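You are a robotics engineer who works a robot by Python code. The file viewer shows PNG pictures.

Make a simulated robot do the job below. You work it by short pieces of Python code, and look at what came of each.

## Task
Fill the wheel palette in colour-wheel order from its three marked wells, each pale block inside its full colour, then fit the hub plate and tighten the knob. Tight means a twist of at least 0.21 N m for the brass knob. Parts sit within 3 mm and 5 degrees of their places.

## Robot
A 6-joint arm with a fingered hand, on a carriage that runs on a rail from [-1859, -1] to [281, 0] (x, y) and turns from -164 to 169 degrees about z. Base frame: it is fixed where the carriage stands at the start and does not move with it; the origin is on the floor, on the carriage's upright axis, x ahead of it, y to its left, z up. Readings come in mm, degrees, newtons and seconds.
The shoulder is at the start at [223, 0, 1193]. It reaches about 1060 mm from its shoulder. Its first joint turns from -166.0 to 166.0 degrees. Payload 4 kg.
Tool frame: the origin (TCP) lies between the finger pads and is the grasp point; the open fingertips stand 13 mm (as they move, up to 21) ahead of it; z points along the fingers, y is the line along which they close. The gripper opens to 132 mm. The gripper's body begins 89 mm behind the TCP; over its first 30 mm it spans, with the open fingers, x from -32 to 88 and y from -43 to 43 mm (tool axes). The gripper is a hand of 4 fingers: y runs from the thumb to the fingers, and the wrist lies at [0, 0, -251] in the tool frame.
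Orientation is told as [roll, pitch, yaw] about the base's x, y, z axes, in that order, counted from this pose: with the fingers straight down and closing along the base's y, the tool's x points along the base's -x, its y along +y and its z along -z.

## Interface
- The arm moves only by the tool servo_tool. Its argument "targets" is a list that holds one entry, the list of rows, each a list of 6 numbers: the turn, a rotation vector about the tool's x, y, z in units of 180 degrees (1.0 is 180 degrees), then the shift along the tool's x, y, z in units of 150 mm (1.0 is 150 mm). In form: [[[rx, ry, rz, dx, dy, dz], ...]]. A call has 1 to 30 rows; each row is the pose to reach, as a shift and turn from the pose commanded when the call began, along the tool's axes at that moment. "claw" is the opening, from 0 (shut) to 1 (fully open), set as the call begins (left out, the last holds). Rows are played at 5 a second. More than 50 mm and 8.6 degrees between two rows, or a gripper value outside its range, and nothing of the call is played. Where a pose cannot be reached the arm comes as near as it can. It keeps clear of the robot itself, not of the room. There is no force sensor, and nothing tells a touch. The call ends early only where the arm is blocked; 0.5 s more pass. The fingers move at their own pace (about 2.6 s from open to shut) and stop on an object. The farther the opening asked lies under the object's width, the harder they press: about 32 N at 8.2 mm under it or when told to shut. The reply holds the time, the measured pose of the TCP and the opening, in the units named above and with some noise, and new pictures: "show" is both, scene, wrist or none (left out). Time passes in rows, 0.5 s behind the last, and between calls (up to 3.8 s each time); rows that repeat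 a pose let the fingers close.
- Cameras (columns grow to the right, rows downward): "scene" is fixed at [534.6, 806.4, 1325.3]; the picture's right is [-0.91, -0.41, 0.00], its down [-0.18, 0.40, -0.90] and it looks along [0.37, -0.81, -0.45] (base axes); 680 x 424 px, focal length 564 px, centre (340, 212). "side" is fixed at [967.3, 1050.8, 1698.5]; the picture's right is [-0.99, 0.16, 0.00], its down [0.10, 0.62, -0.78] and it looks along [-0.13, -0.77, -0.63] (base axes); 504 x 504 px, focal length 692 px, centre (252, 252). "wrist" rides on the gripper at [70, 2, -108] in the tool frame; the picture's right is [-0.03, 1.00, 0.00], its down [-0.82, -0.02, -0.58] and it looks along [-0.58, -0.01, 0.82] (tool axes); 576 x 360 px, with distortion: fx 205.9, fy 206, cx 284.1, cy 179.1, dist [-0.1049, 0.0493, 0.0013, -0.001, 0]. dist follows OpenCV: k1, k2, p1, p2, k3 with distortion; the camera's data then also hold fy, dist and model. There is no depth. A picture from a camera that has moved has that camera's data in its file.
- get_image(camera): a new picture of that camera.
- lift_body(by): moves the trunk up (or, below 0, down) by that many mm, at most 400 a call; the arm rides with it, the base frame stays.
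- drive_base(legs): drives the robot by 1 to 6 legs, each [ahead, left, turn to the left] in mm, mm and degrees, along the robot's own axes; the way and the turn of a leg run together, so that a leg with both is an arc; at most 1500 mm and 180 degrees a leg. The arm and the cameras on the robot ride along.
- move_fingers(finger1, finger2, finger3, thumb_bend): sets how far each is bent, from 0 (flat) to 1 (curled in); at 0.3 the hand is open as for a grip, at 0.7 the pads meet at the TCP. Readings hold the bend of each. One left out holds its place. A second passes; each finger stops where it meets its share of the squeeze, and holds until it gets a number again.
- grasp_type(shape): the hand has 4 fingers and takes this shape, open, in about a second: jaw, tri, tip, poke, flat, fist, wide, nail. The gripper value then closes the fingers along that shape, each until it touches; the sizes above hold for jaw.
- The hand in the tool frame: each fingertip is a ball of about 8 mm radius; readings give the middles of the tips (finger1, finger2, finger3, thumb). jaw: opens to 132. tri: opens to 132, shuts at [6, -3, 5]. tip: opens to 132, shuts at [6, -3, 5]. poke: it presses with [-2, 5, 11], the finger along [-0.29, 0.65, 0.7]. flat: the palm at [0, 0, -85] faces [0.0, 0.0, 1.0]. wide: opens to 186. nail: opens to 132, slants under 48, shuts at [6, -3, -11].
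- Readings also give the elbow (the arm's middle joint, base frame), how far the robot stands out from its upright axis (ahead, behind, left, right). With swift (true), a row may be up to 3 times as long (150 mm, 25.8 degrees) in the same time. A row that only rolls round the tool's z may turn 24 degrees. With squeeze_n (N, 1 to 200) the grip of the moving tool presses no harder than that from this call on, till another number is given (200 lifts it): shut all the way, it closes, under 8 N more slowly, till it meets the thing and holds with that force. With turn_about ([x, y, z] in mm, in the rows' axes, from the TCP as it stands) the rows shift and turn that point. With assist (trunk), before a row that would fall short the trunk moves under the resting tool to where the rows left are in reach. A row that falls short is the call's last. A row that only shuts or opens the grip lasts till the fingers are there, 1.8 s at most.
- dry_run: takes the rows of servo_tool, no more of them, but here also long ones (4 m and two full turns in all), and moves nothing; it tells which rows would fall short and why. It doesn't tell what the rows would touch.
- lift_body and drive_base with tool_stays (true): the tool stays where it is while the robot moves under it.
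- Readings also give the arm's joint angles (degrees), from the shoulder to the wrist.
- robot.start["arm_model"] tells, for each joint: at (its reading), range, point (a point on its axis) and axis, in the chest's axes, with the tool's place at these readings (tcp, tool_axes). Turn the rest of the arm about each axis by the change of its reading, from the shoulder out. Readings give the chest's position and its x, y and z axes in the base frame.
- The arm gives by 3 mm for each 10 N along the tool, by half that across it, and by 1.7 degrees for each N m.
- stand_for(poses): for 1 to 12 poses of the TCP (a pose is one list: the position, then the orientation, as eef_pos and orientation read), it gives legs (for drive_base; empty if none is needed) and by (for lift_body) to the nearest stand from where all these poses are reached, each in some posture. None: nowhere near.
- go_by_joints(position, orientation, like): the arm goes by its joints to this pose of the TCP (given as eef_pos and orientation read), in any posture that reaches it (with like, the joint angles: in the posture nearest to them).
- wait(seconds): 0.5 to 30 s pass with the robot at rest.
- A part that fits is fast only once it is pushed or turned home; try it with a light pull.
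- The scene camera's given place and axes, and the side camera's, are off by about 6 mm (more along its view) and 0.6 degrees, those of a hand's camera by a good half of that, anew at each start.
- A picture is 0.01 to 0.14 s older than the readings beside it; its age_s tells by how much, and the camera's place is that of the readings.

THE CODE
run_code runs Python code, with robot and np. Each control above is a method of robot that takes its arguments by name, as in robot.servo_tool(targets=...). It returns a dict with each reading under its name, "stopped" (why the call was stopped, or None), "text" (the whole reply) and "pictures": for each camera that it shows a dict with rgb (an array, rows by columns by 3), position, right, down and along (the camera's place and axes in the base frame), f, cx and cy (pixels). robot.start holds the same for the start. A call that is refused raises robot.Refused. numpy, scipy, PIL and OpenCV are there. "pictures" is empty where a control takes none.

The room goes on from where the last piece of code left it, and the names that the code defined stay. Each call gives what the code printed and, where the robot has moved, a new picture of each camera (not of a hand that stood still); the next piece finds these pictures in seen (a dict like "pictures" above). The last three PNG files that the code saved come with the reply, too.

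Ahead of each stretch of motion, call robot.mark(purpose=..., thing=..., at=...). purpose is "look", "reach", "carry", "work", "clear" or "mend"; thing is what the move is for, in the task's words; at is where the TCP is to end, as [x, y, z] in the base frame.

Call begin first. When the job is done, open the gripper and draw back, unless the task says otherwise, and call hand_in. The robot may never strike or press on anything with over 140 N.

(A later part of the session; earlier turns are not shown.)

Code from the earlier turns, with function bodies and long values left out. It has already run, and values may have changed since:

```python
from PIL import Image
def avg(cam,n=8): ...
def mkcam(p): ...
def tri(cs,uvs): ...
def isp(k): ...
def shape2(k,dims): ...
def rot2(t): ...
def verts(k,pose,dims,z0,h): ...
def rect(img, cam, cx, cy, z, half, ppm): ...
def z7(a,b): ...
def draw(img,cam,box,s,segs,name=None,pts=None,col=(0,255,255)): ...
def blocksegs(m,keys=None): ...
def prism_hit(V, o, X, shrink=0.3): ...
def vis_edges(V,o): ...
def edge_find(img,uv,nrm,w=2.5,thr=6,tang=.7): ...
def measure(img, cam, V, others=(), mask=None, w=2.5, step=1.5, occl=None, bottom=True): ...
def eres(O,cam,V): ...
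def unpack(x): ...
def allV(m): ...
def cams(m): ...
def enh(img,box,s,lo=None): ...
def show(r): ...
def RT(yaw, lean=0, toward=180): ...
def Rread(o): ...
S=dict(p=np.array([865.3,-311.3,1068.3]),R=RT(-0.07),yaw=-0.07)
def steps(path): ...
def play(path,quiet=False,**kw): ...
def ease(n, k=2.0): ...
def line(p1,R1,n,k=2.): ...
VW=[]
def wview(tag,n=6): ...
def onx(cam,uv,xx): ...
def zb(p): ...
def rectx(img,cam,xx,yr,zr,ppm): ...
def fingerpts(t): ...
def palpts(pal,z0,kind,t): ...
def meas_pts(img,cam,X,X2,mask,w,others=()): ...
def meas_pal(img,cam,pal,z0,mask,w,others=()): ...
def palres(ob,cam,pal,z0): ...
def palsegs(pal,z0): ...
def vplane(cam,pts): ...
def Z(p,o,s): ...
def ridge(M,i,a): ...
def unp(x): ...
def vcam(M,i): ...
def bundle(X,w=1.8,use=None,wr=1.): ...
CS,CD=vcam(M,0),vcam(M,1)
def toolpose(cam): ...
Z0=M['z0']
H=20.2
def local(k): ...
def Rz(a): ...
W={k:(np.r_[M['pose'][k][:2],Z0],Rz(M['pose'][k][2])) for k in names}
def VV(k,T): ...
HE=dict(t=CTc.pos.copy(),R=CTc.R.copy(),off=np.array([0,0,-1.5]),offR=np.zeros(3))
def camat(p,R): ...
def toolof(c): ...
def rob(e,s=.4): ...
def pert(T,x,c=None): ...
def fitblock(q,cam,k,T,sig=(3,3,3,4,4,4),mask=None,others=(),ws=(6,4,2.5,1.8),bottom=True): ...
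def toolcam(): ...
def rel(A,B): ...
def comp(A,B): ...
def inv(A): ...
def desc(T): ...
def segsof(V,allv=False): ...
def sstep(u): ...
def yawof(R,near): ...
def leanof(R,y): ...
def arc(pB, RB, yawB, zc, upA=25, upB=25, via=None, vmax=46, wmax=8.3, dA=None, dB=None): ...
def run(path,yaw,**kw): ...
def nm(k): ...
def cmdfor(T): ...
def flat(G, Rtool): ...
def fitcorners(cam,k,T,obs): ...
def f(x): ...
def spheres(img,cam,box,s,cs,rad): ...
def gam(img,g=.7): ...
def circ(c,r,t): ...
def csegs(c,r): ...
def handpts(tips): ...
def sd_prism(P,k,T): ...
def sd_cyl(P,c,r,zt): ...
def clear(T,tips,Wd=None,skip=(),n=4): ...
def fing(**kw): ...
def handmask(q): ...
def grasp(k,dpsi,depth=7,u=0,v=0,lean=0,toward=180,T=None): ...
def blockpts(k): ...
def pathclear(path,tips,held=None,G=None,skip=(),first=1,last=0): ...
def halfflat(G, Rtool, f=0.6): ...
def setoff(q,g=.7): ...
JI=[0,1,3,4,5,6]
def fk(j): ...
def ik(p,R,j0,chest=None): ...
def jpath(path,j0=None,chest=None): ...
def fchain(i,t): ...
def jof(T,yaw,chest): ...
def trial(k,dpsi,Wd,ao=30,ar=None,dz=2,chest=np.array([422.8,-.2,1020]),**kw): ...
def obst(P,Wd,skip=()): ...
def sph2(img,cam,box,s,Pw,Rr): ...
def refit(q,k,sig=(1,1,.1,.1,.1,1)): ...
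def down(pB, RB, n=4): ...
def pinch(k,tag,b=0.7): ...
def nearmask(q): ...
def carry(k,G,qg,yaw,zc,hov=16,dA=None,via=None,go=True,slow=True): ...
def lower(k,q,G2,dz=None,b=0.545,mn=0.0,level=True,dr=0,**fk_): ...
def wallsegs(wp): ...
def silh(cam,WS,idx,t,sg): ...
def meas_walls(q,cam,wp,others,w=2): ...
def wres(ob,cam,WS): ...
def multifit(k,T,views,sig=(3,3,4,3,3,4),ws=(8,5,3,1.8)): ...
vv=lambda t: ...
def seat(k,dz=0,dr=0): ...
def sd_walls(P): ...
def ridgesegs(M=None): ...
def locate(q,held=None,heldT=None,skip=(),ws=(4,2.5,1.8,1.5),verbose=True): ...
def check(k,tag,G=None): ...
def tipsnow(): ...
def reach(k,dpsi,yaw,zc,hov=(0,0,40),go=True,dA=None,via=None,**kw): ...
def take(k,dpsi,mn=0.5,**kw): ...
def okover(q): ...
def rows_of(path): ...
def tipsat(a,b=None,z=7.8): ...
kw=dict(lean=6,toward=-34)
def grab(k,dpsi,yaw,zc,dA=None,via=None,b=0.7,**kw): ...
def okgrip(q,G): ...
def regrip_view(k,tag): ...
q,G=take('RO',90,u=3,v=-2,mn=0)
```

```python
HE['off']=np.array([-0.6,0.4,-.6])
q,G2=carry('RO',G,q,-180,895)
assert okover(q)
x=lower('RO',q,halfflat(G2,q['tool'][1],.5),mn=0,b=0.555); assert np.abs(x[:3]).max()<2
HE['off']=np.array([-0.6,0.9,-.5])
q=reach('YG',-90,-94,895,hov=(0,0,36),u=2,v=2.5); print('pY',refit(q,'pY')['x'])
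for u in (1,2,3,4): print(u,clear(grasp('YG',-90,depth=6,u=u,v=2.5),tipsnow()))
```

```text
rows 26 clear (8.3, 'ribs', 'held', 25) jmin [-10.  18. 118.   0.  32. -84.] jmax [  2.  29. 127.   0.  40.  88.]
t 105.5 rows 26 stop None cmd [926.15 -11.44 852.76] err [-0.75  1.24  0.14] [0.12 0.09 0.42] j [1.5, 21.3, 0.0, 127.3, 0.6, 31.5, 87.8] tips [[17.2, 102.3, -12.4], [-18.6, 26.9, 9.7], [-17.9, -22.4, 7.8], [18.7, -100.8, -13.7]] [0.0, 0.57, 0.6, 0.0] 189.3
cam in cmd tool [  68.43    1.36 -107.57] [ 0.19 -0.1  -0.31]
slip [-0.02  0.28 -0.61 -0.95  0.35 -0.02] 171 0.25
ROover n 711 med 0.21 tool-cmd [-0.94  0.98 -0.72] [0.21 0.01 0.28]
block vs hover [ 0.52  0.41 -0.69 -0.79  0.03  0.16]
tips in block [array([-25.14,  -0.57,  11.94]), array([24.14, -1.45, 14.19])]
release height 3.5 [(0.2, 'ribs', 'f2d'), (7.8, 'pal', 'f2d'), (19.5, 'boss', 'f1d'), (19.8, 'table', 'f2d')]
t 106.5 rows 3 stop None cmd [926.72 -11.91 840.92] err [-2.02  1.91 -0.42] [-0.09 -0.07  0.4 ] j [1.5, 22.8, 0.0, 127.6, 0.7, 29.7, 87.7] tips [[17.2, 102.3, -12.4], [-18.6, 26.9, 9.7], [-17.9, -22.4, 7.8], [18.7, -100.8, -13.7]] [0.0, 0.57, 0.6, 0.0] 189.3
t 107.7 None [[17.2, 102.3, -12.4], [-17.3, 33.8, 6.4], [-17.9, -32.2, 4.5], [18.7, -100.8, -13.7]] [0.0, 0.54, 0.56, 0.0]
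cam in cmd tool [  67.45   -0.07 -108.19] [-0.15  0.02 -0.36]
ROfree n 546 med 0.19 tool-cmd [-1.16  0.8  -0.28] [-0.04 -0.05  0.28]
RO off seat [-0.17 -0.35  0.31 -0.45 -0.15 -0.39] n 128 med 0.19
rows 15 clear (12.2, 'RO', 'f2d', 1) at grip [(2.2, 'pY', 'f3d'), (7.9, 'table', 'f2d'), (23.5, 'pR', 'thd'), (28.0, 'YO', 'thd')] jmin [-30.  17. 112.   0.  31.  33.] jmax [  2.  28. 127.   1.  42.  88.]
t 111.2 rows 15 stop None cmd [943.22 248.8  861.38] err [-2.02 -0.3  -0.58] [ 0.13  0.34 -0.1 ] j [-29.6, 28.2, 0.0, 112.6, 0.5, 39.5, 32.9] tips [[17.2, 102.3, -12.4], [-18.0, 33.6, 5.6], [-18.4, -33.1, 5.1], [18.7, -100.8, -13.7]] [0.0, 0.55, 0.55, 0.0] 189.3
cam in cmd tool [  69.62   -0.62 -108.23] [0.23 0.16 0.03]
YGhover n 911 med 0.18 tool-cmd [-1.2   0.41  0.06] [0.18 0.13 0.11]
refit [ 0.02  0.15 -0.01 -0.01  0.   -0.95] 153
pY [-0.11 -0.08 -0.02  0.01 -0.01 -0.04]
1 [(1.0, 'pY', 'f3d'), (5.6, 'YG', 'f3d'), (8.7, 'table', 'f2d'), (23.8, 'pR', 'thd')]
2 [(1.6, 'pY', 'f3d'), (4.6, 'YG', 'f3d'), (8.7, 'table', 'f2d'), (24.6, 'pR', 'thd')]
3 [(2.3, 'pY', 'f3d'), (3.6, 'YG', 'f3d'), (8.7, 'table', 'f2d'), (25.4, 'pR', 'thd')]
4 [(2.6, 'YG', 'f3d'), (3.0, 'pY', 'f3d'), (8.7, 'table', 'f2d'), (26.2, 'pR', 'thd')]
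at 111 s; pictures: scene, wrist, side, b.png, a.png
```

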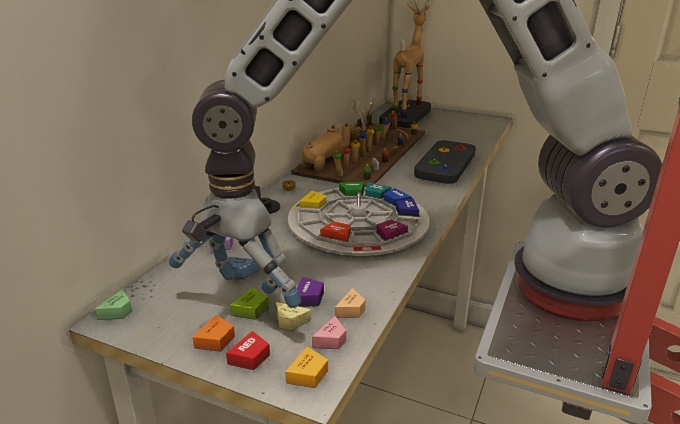

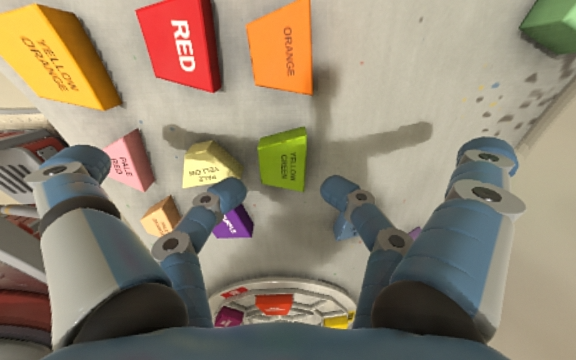

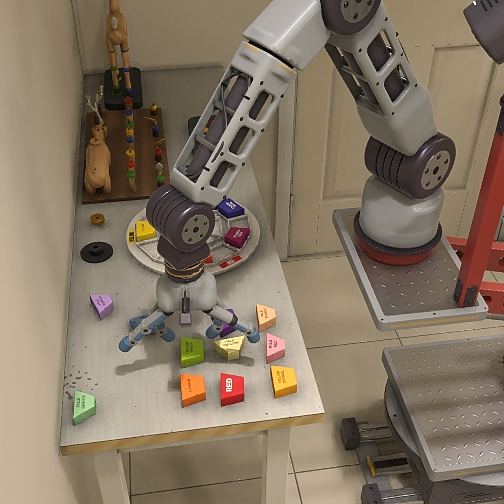

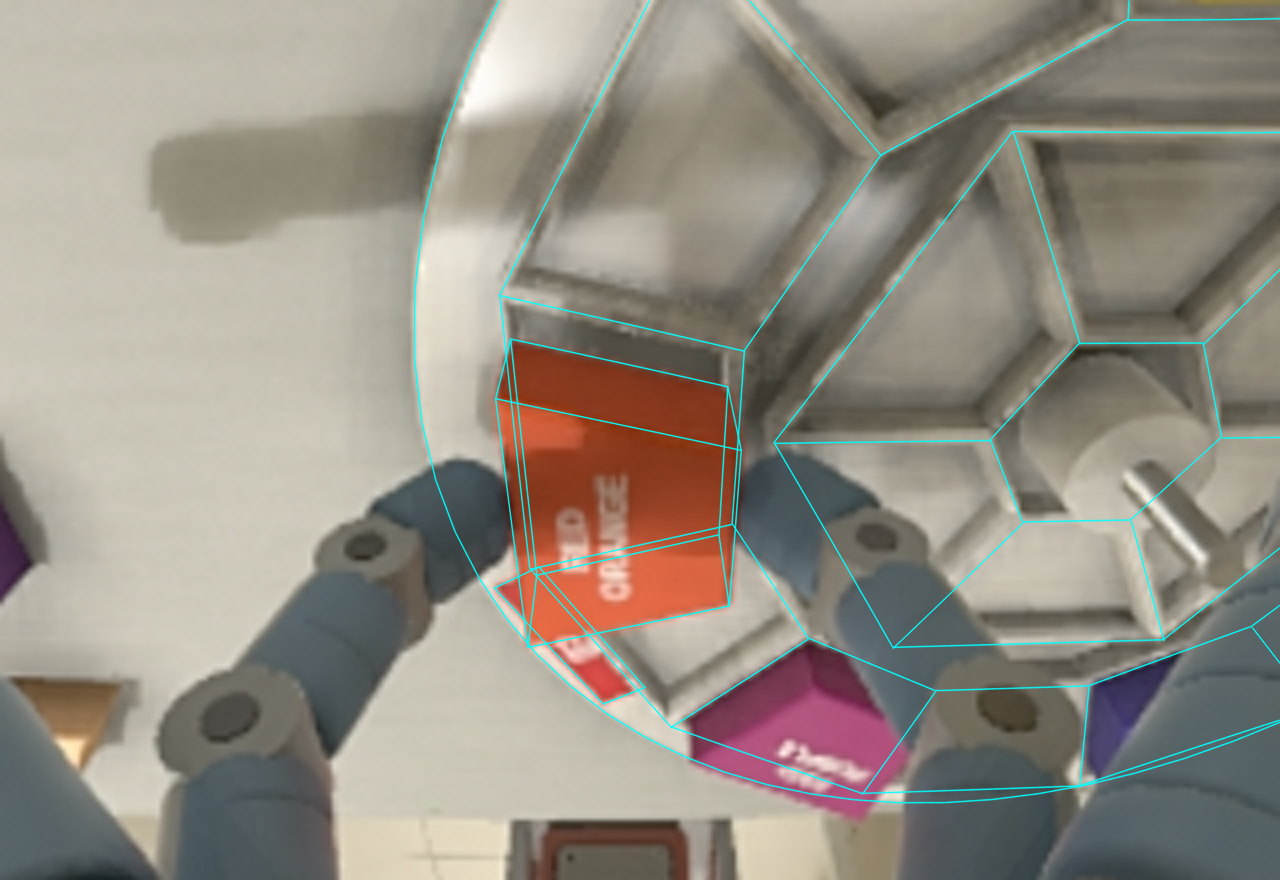

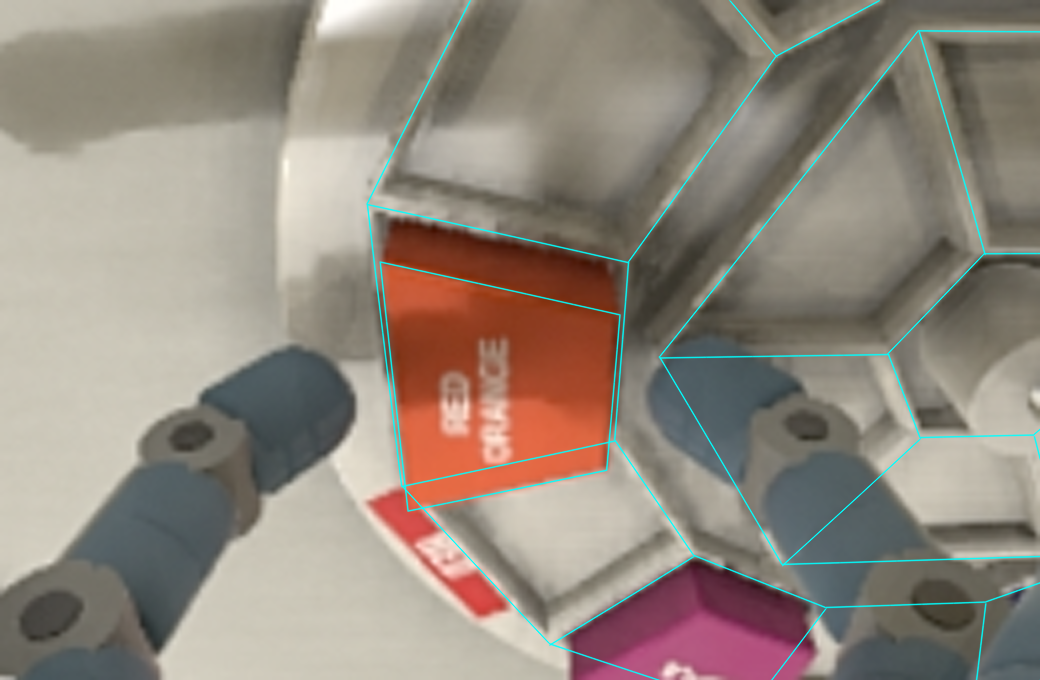

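```python
def okgrip(q,G):
    t=[inv(G)[0]+G[1].T@np.array(t) for t in q['read']['fingertips'][1:3]]
    return all(10.5<a[2]<16.2 for a in t) and np.linalg.norm(t[0]-t[1])<54.8
def finish(k,q,G,yaw,zc,b=0.555,**kw):
    assert okgrip(q,G),'grip'
    HE['off']=np.array([-0.9,0.4,-.6])
    q,G2=carry(k,G,q,yaw,zc,**kw)
    assert okover(q),'over'
    x=lower(k,q,halfflat(G2,q['tool'][1],.5),mn=0,b=b); assert np.abs(x[:3]).max()<2,'seat'
q,G=take('YG',-90,u=3,v=2.5,mn=0.5)
finish('YG',q,G,-120,897)
```

```text
[(2.3, 'pY', 'f3d'), (8.7, 'table', 'f2d'), (25.4, 'pR', 'thd'), (28.9, 'YO', 'thd')] (2.4, 'pY', 'f3d', 3)
t 112.4 rows 4 stop None cmd [945.07 249.2  824.93] err [-1.47  0.4  -0.43] [0.04 0.35 0.15] j [-29.6, 32.1, 0.0, 113.0, 0.6, 35.2, 33.6] tips [[17.2, 102.3, -12.4], [-18.0, 33.6, 5.6], [-18.4, -33.1, 5.1], [18.7, -100.8, -13.7]] [0.0, 0.55, 0.55, 0.0] 189.3
t 113.6 None [[17.2, 102.3, -12.4], [-17.5, 24.9, 7.6], [-17.5, -27.8, 8.9], [18.7, -100.8, -13.7]] [0.0, 0.59, 0.57, 0.0]
cam in cmd tool [  71.47   -0.87 -108.48] [ 0.23  0.13 -0.32]
YGgrip n 640 med 0.17 tool-cmd [-0.4   1.16  0.07] [0.26 0.16 0.21]
moved [ 2.04 -0.46 -0.28 -0.37  0.    0.1 ] 183 0.2 in hand [-21.76  -1.5   22.33 179.4    0.32  90.  ]
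tips in block [array([26.48,  4.11, 14.62]), array([-26.23,   4.11,  13.62])]
rows 16 clear (6.5, 'G', 'held', 15) jmin [-29.  22. 109.   0.  35.  14.] jmax [ 16.  32. 117.   0.  44.  34.]
t 117.2 rows 16 stop None cmd [1003.71 -140.45  853.89] err [-0.91  0.35 -0.49] [-0.03  0.07 -0.18] j [15.7, 30.5, 0.0, 110.0, 0.3, 39.8, 14.1] tips [[17.2, 102.3, -12.4], [-18.4, 24.1, 8.2], [-17.9, -25.8, 8.8], [18.7, -100.8, -13.7]] [0.0, 0.59, 0.58, 0.0] 189.3
cam in cmd tool [  69.32   -0.44 -106.62] [-0.16 -0.11  0.1 ]
slip [0.47 0.29 0.8  6.8  0.41 0.22] 178 0.21
YGover n 511 med 0.19 tool-cmd [-0.27 -0.43 -1.48] [-0.18 -0.    0.03]
block vs hover [1.27 1.61 0.09 6.21 0.44 0.17]
tips in block [array([25.24,  2.47, 13.08]), array([-24.66,   3.1 ,  12.34])]
Traceback (most recent call last):
  File "code54", line 12, in <module>
    finish('YG',q,G,-120,897)
    ~~~~~~^^^^^^^^^^^^^^^^^^^
  File "code54", line 9, in finish
    assert okover(q),'over'
           ~~~~~~^^^
AssertionError: over
at 117 s; pictures: scene, wrist, side, b.png
```

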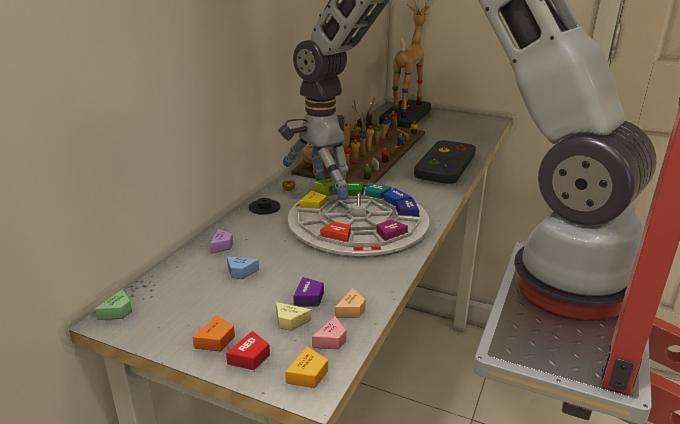

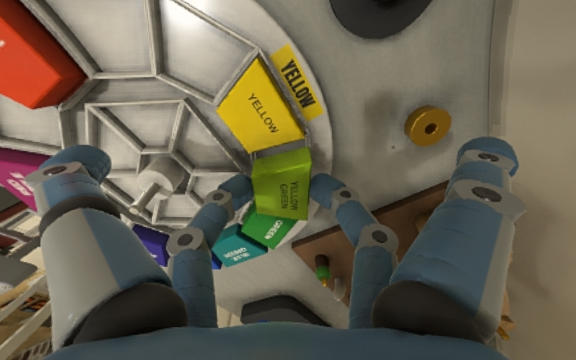

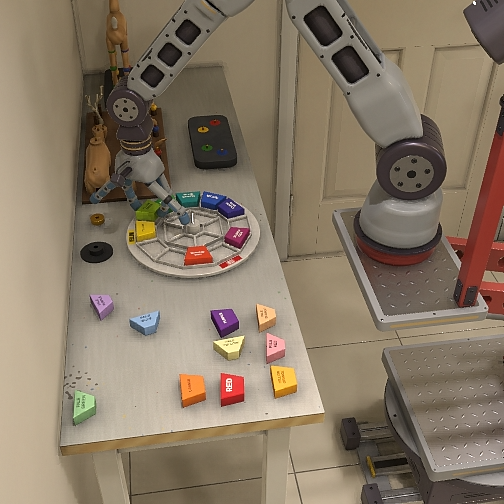

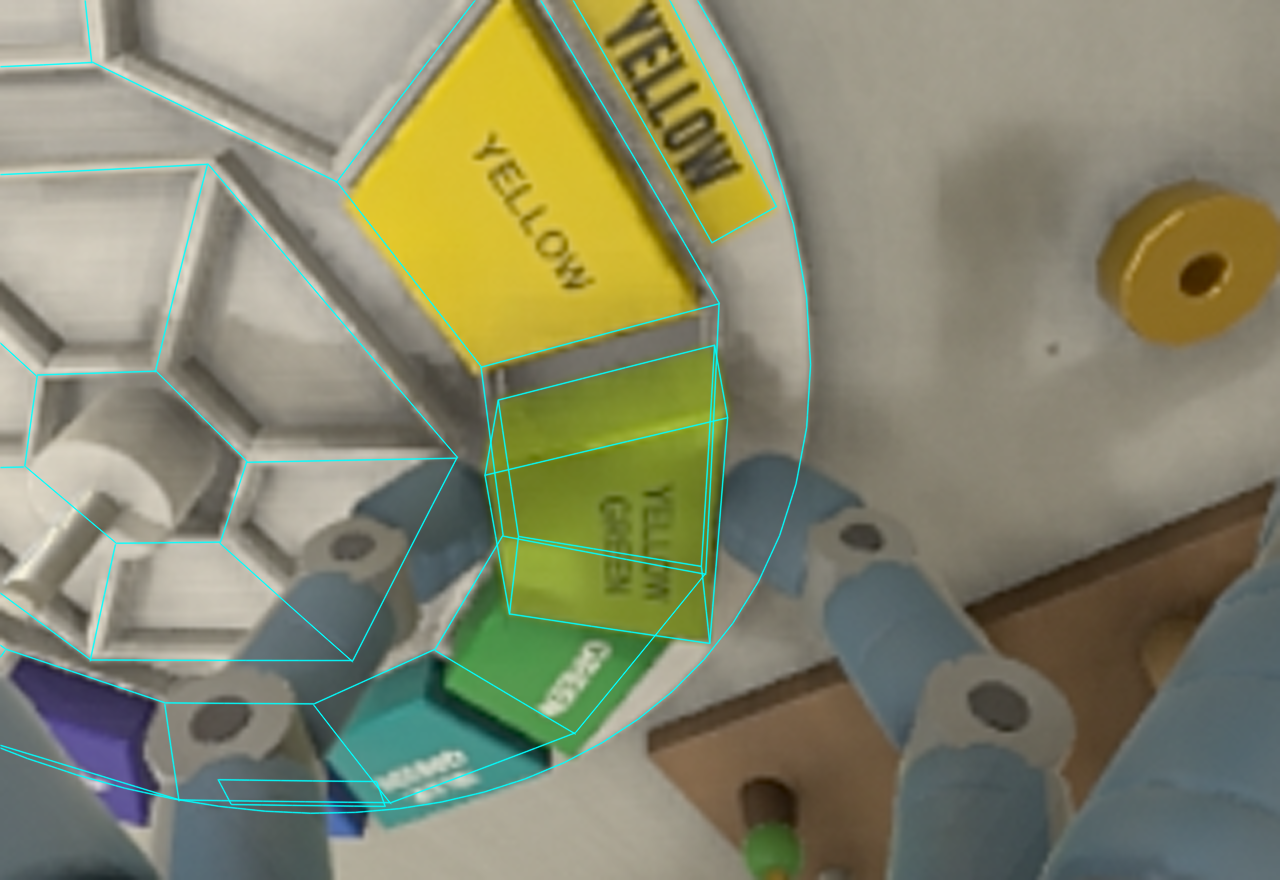

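```python
q=VW[-1]
G2,inf=fitblock(q,toolcam(),'YG',G,sig=(3,3,2,6,1,4),ws=(6,4,2.5,1.8),mask=nearmask(q)); print(inf)
x=lower('YG',q,G2,mn=0,b=0.555,level=False)
```

```text
{'x': array([0.45, 0.47, 1.04, 7.1 , 0.17, 0.3 ]), 'n': 177, 'med': np.float64(0.20162856771749912), 'sd': array([0.08, 0.29, 0.38, 0.31, 0.55, 0.29])}
release height 3.5 [(0.3, 'ribs', 'f3d'), (7.9, 'pal', 'f3d'), (13.7, 'Y', 'f3d'), (18.8, 'G', 'f3d')]
t 118.2 rows 3 stop None cmd [1002.9  -139.63  838.55] err [-1.1  -0.47 -1.55] [ 0.12 -0.14  0.12] j [12.6, 32.6, 0.0, 109.4, -9.3, 40.4, 24.7] tips [[17.2, 102.3, -12.4], [-18.4, 24.1, 8.2], [-18.2, -25.8, 8.2], [18.7, -100.8, -13.7]] [0.0, 0.59, 0.58, 0.0] 189.3
t 119.5 None [[17.2, 102.3, -12.4], [-18.7, 31.7, 6.5], [-18.5, -34.1, 6.5], [18.7, -100.8, -13.7]] [0.0, 0.55, 0.54, 0.0]
cam in cmd tool [  68.32   -0.34 -107.47] [-0.1   0.15 -0.09]
YGfree n 426 med 0.13 tool-cmd [-1.14 -0.51 -1.16] [ 0.23 -0.2   0.31]
YG off seat [ 0.16  0.61  0.46 -0.27 -0.05 -0.08] n 125 med 0.24
at 120 s; pictures: scene, wrist, side, a.png
```

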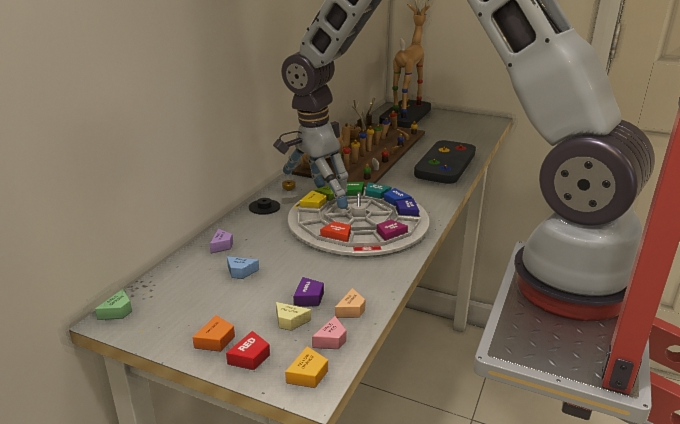

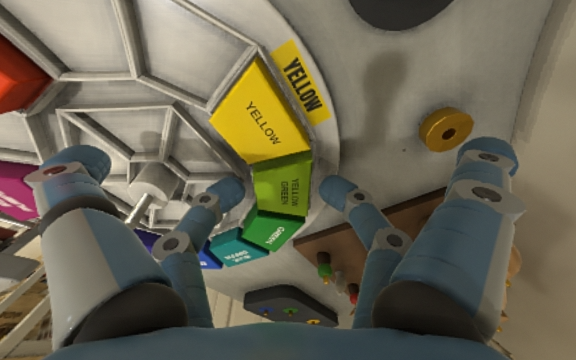

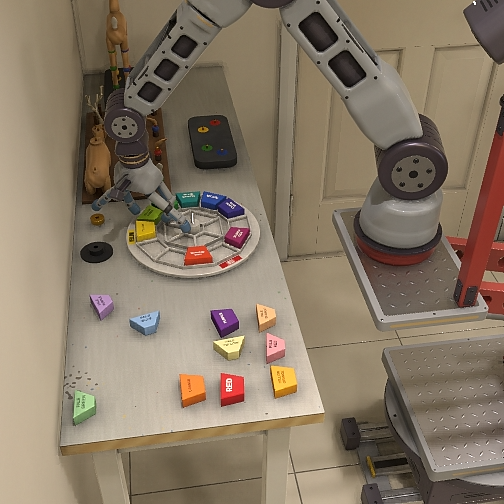

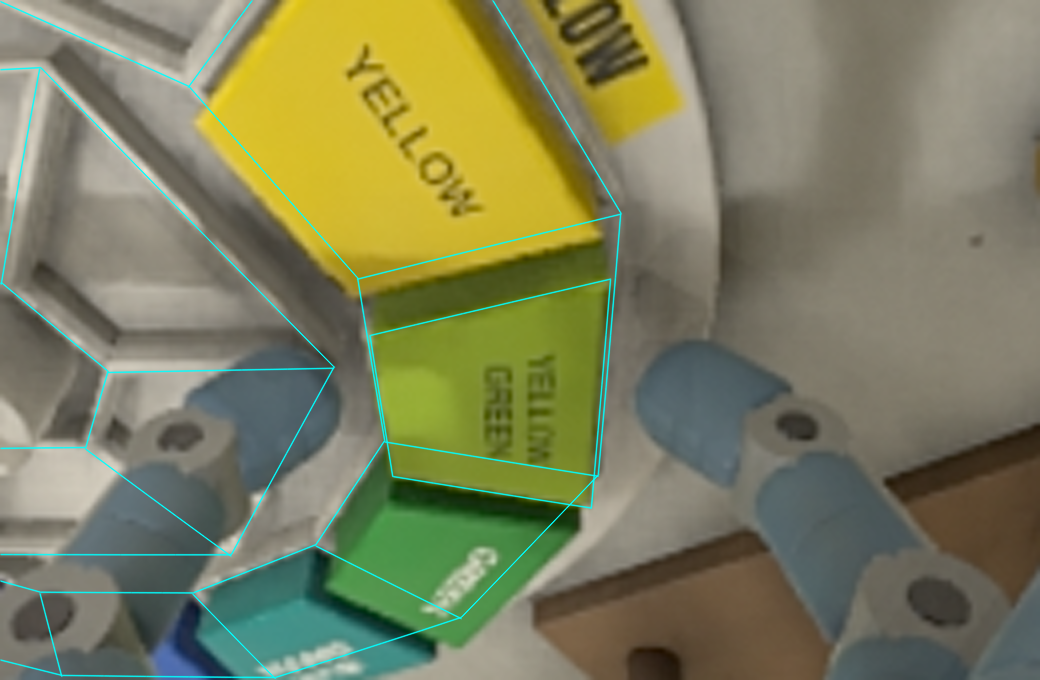

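```python
HE['off']=np.array([-0.6,0.9,0.0])
q,G=grab('YO',-90,-92,905,depth=6.3)
finish('YO',q,G,-60,890)
```

```text
rows 18 clear (5.1, 'YO', 'f2d', 17) at grip [(5.2, 'YO', 'f2d'), (6.3, 'R', 'f1d'), (7.5, 'table', 'f2d'), (28.2, 'O', 'f1d')] jmin [-49.  14. 108.  -9.  29.  23.] jmax [ 13.  32. 127.   0.  47.  51.]
t 123.5 rows 18 stop None cmd [797.74 333.73 824.58] err [-0.74  0.77  0.72] [ 0.   -0.05 -0.19] j [-49.0, 26.7, 0.0, 124.1, 0.1, 29.3, 51.5] tips [[17.2, 102.3, -12.4], [-18.0, 32.6, 4.8], [-18.5, -32.0, 5.4], [18.7, -100.8, -13.7]] [0.0, 0.55, 0.55, 0.0] 189.3
t 124.8 None [[17.2, 102.3, -12.4], [-17.3, 26.1, 7.9], [-17.9, -26.0, 8.6], [18.7, -100.8, -13.7]] [0.0, 0.58, 0.58, 0.0]
cam in cmd tool [  70.63   -0.22 -109.73] [-0.16  0.08  0.23]
YOgrip n 357 med 0.2 tool-cmd [-0.53  0.86  0.05] [-0.07 -0.14 -0.14]
moved [-0.74 -0.61 -1.01 -0.68  0.87 -1.41] 182 0.25 in hand [-18.64  -0.97  22.78 179.37  -0.86  91.17]
tips in block [array([26.81,  1.72, 15.3 ]), array([-25.25,   0.07,  13.81])]
rows 16 clear (6.6, 'Y', 'held', 15) jmin [-49.  16. 117.  -0.  30. -36.] jmax [  5.  27. 128.   0.  40.  51.]
t 128.4 rows 16 stop None cmd [982.46 -45.26 854.24] err [-1.76 -0.04 -0.04] [-0.01  0.19 -0.25] j [5.2, 26.4, 0.0, 117.3, -0.1, 36.5, -36.2] tips [[17.2, 102.3, -12.4], [-18.0, 25.2, 7.7], [-17.9, -26.0, 8.6], [18.7, -100.8, -13.7]] [0.0, 0.59, 0.58, 0.0] 189.3
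cam in cmd tool [  71.4    -0.88 -108.64] [ 0.12 -0.01  0.14]
slip [ 0.09 -0.14 -0.7  -0.28 -2.22  1.81] 181 0.24
YOover n 686 med 0.18 tool-cmd [-1.72  0.05  0.06] [0.04 0.18 0.03]
block vs hover [-0.56 -0.22 -0.1  -0.77 -1.08  1.76]
tips in block [array([25.84,  0.33, 15.18]), array([-25.36,   1.02,  15.49])]
release height 1.0 [(0.6, 'ribs', 'f3d'), (8.3, 'pal', 'f3d'), (17.2, 'Y', 'f3d'), (20.3, 'table', 'f3d')]
t 129.5 rows 3 stop None cmd [983.54 -44.62 839.48] err [-2.14  0.82 -0.28] [-0.06 -0.14  0.18] j [5.1, 28.2, 0.0, 117.4, -0.2, 34.6, -34.5] tips [[17.2, 102.3, -12.4], [-18.0, 25.2, 7.7], [-17.9, -26.0, 8.6], [18.7, -100.8, -13.7]] [0.0, 0.59, 0.58, 0.0] 189.3
t 130.7 None [[17.2, 102.3, -12.4], [-17.8, 32.0, 5.8], [-17.6, -32.9, 5.3], [18.7, -100.8, -13.7]] [0.0, 0.55, 0.54, 0.0]
cam in cmd tool [  70.94   -0.28 -108.56] [-0.26 -0.19 -0.14]
YOfree n 463 med 0.23 tool-cmd [-0.67  0.08 -0.48] [-0.02 -0.11  0.26]
YO off seat [ 0.56  0.33 -0.27 -0.08  0.04 -0.03] n 136 med 0.21
at 131 s; pictures: scene, wrist, side, b.png, a.png
```

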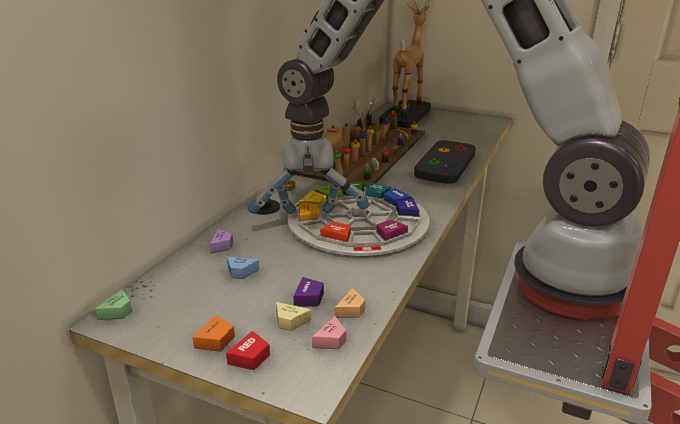

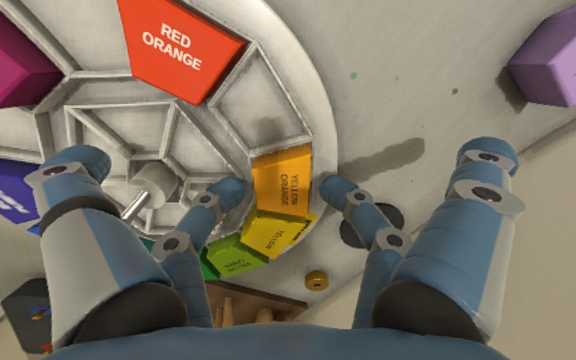

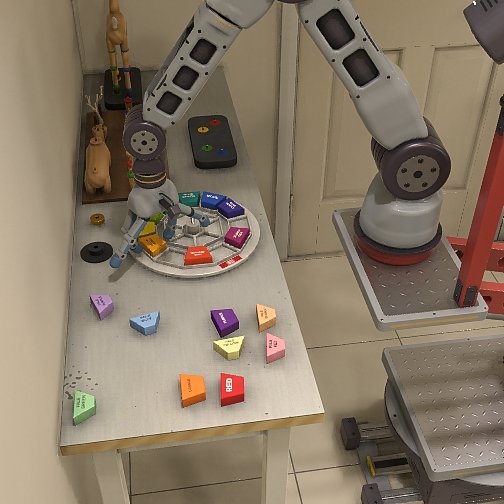

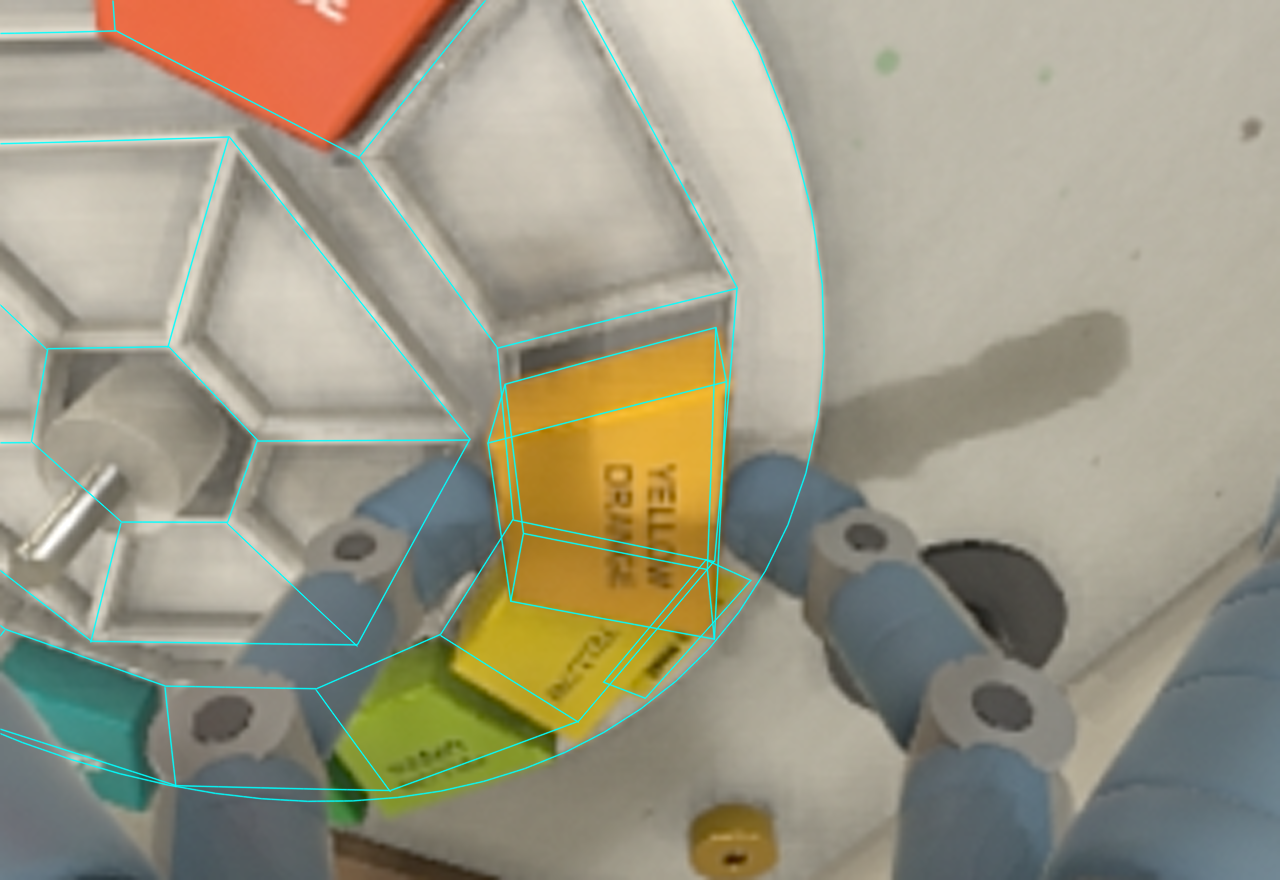

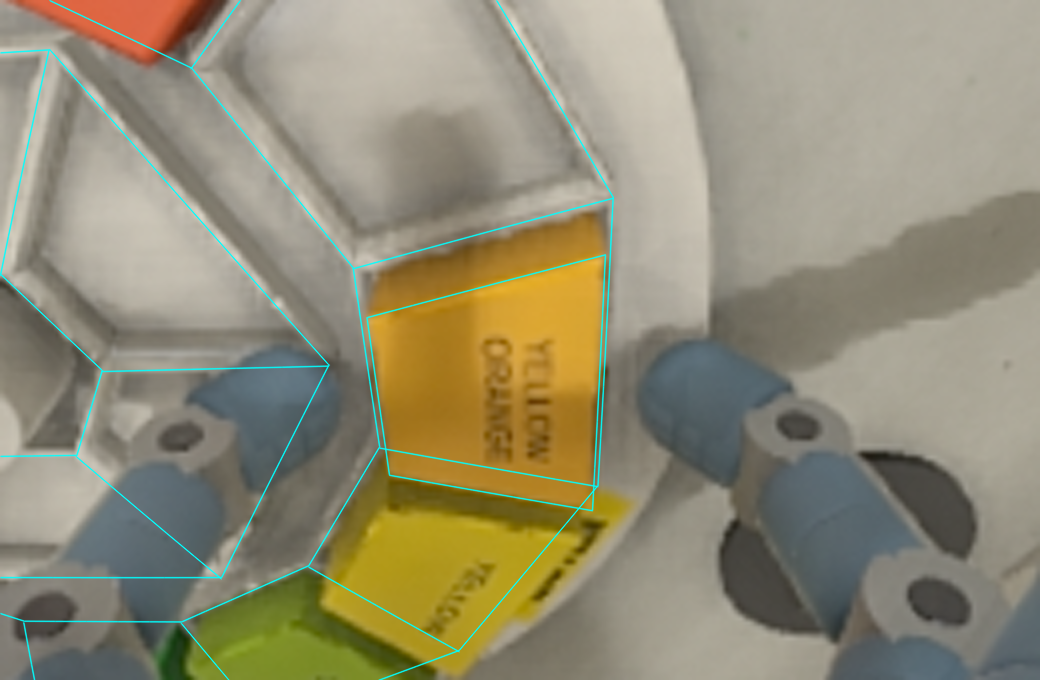

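```python
qq=[v for v in VW if v['tag']=='YGhover'][0]
for k in ['O','R']: print(k,refit(qq,k)['x'])
HE['off']=np.array([-0.6,0.9,0.0])
for u in(1,2,3): print(u,clear(grasp('O',-90,depth=6.3,u=u),tipsnow()))
q,G=grab('O',-90,-90,888,depth=6.3,u=2.3)
finish('O',q,G,-30,890)
```

```text
O [-0.12  0.08  0.03 -0.    0.   -0.1 ]
R [ 0.04  0.06  0.02 -0.   -0.    0.  ]
1 [(1.6, 'R', 'f3d'), (5.4, 'O', 'f3d'), (8.2, 'table', 'f2d'), (49.6, 'pG', 'f1d')]
2 [(2.3, 'R', 'f3d'), (4.4, 'O', 'f3d'), (8.2, 'table', 'f2d'), (48.7, 'pG', 'f1d')]
3 [(3.1, 'R', 'f3d'), (3.4, 'O', 'f3d'), (8.2, 'table', 'f2d'), (47.8, 'pG', 'f1d')]
rows 15 clear (2.6, 'R', 'f3d', 14) at grip [(2.5, 'R', 'f3d'), (4.1, 'O', 'f3d'), (8.2, 'table', 'f2d'), (48.4, 'pG', 'f1d')] jmin [-36.  23. 104.  -0.  36. -35.] jmax [  5.  36. 117.   0.  45.  36.]
t 134.1 rows 15 stop None cmd [948.82 328.19 824.58] err [-1.92 -0.19 -0.18] [-0.1  -0.05 -0.18] j [-36.7, 36.3, 0.0, 104.4, 0.1, 39.3, 36.6] tips [[17.2, 102.3, -12.4], [-17.8, 32.0, 5.8], [-17.3, -33.1, 4.9], [18.7, -100.8, -13.7]] [0.0, 0.55, 0.55, 0.0] 189.3
t 135.3 None [[17.2, 102.3, -12.4], [-18.6, 25.1, 7.7], [-17.7, -27.5, 7.5], [18.7, -100.8, -13.7]] [0.0, 0.59, 0.58, 0.0]
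cam in cmd tool [  70.31   -0.9  -108.02] [-0.08 -0.09  0.15]
Ogrip n 325 med 0.18 tool-cmd [-1.36  0.96 -1.14] [ 0.05 -0.03 -0.05]
moved [-0.14 -0.88 -1.05 -0.56  0.47 -0.03] 184 0.18 in hand [-19.02  -1.72  21.59 179.39  -0.35  89.88]
tips in block [array([26.74,  0.22, 14.06]), array([-25.86,   1.23,  13.95])]
rows 15 clear (6.7, 'RO', 'held', 14) jmin [-36.  19. 104.  -0.  33. -62.] jmax [  2.  36. 125.   0.  45.  36.]
t 138.7 rows 15 stop None cmd [940.41 -15.16 853.09] err [-1.11  1.26 -0.39] [-0.   -0.2   0.05] j [1.7, 22.7, 0.0, 124.8, -0.1, 32.7, -61.7] tips [[17.2, 102.3, -12.4], [-18.3, 19.6, 6.5], [-18.3, -22.0, 7.6], [18.7, -100.8, -13.7]] [0.0, 0.62, 0.61, 0.0] 189.3
cam in cmd tool [  70.99    1.21 -107.1 ] [ 0.01 -0.02 -0.02]
slip [-2.75  2.59  0.3  -5.56 -1.5  -4.09] 98 0.52
Oover n 686 med 0.14 tool-cmd [-0.23  0.47 -1.  ] [ 0.03 -0.02  0.17]
block vs hover [-2.11  0.36 -0.04 -5.97 -1.22 -3.93]
tips in block [array([24.03, -0.2 , 14.18]), array([-17.49,  -2.99,  13.79])]
Traceback (most recent call last):
  File "code57", line 7, in <module>
    finish('O',q,G,-30,890)
    ~~~~~~^^^^^^^^^^^^^^^^^
  File "code54", line 9, in finish
    assert okover(q),'over'
           ~~~~~~^^^
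AssertionError: over
at 139 s; pictures: scene, wrist, side, b.png
```

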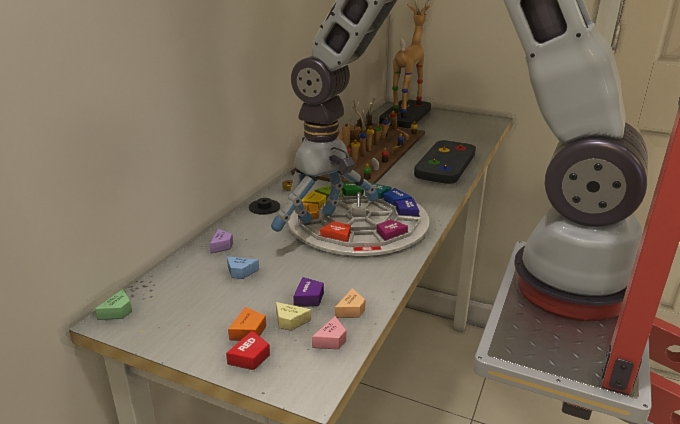

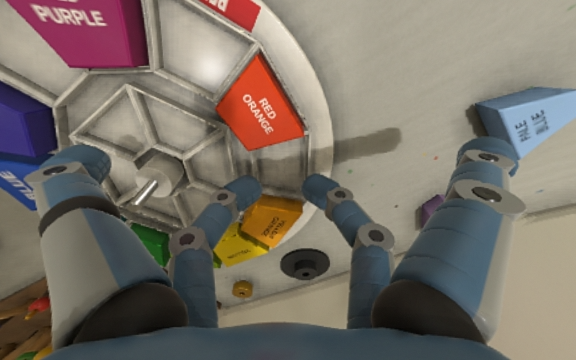

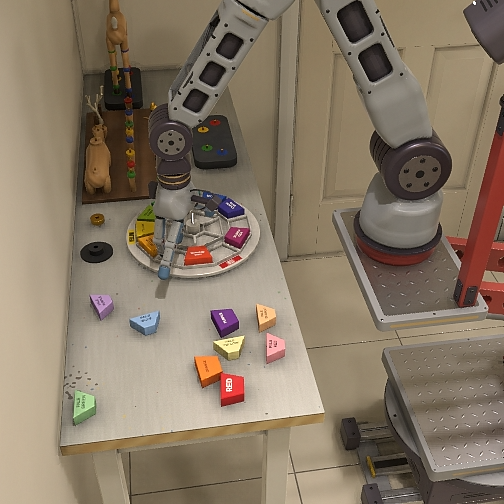

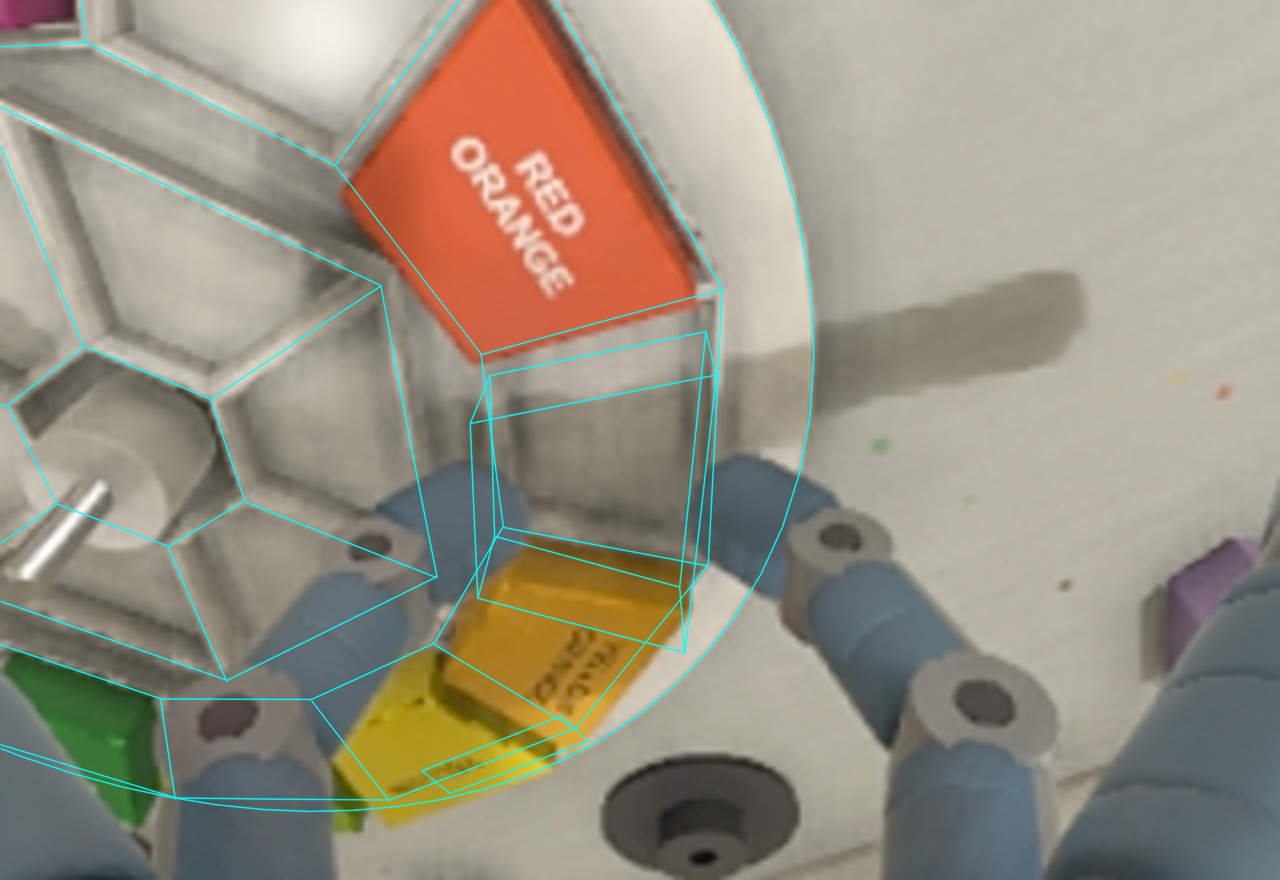

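```python
A4={c_:avg(c_,6) for c_ in ['scene','side']}
fv=[(A4['side']['img'],CD,None),(A4['scene']['img'],CS,None)]
P4=CD.plane(np.array([(194.5,357),(216.5,355),(221,370),(200.5,379.5)]),Z0+H); print(P4,P4.mean(0))
Image.fromarray(np.hstack([draw(A4['side']['rgb'],CD,(180,325,260,410),9,[s for k in['R','pY'] for s in segsof(VV(k,W[k]))]),draw(A4['scene']['rgb'],CS,(215,290,315,375),9,[s for k in['R','pY'] for s in segsof(VV(k,W[k]))])])).save('a.png')
vs={v['tag']:v for v in VW}
Image.fromarray(np.hstack([draw(gam(vs[t]['img']),toolcam(),(215,130,350,235),6,[],pts=np.array(vs[t]['read']['fingertips'])) for t in ['Ogrip','YOgrip']])).save('c.png')
```

```text
[[936.78 251.8  823.08]
 [899.58 252.94 823.08]
 [896.13 287.08 823.08]
 [931.67 302.15 823.08]] [916.04 273.49 823.08]
at 139 s; pictures: a.png, c.png
```

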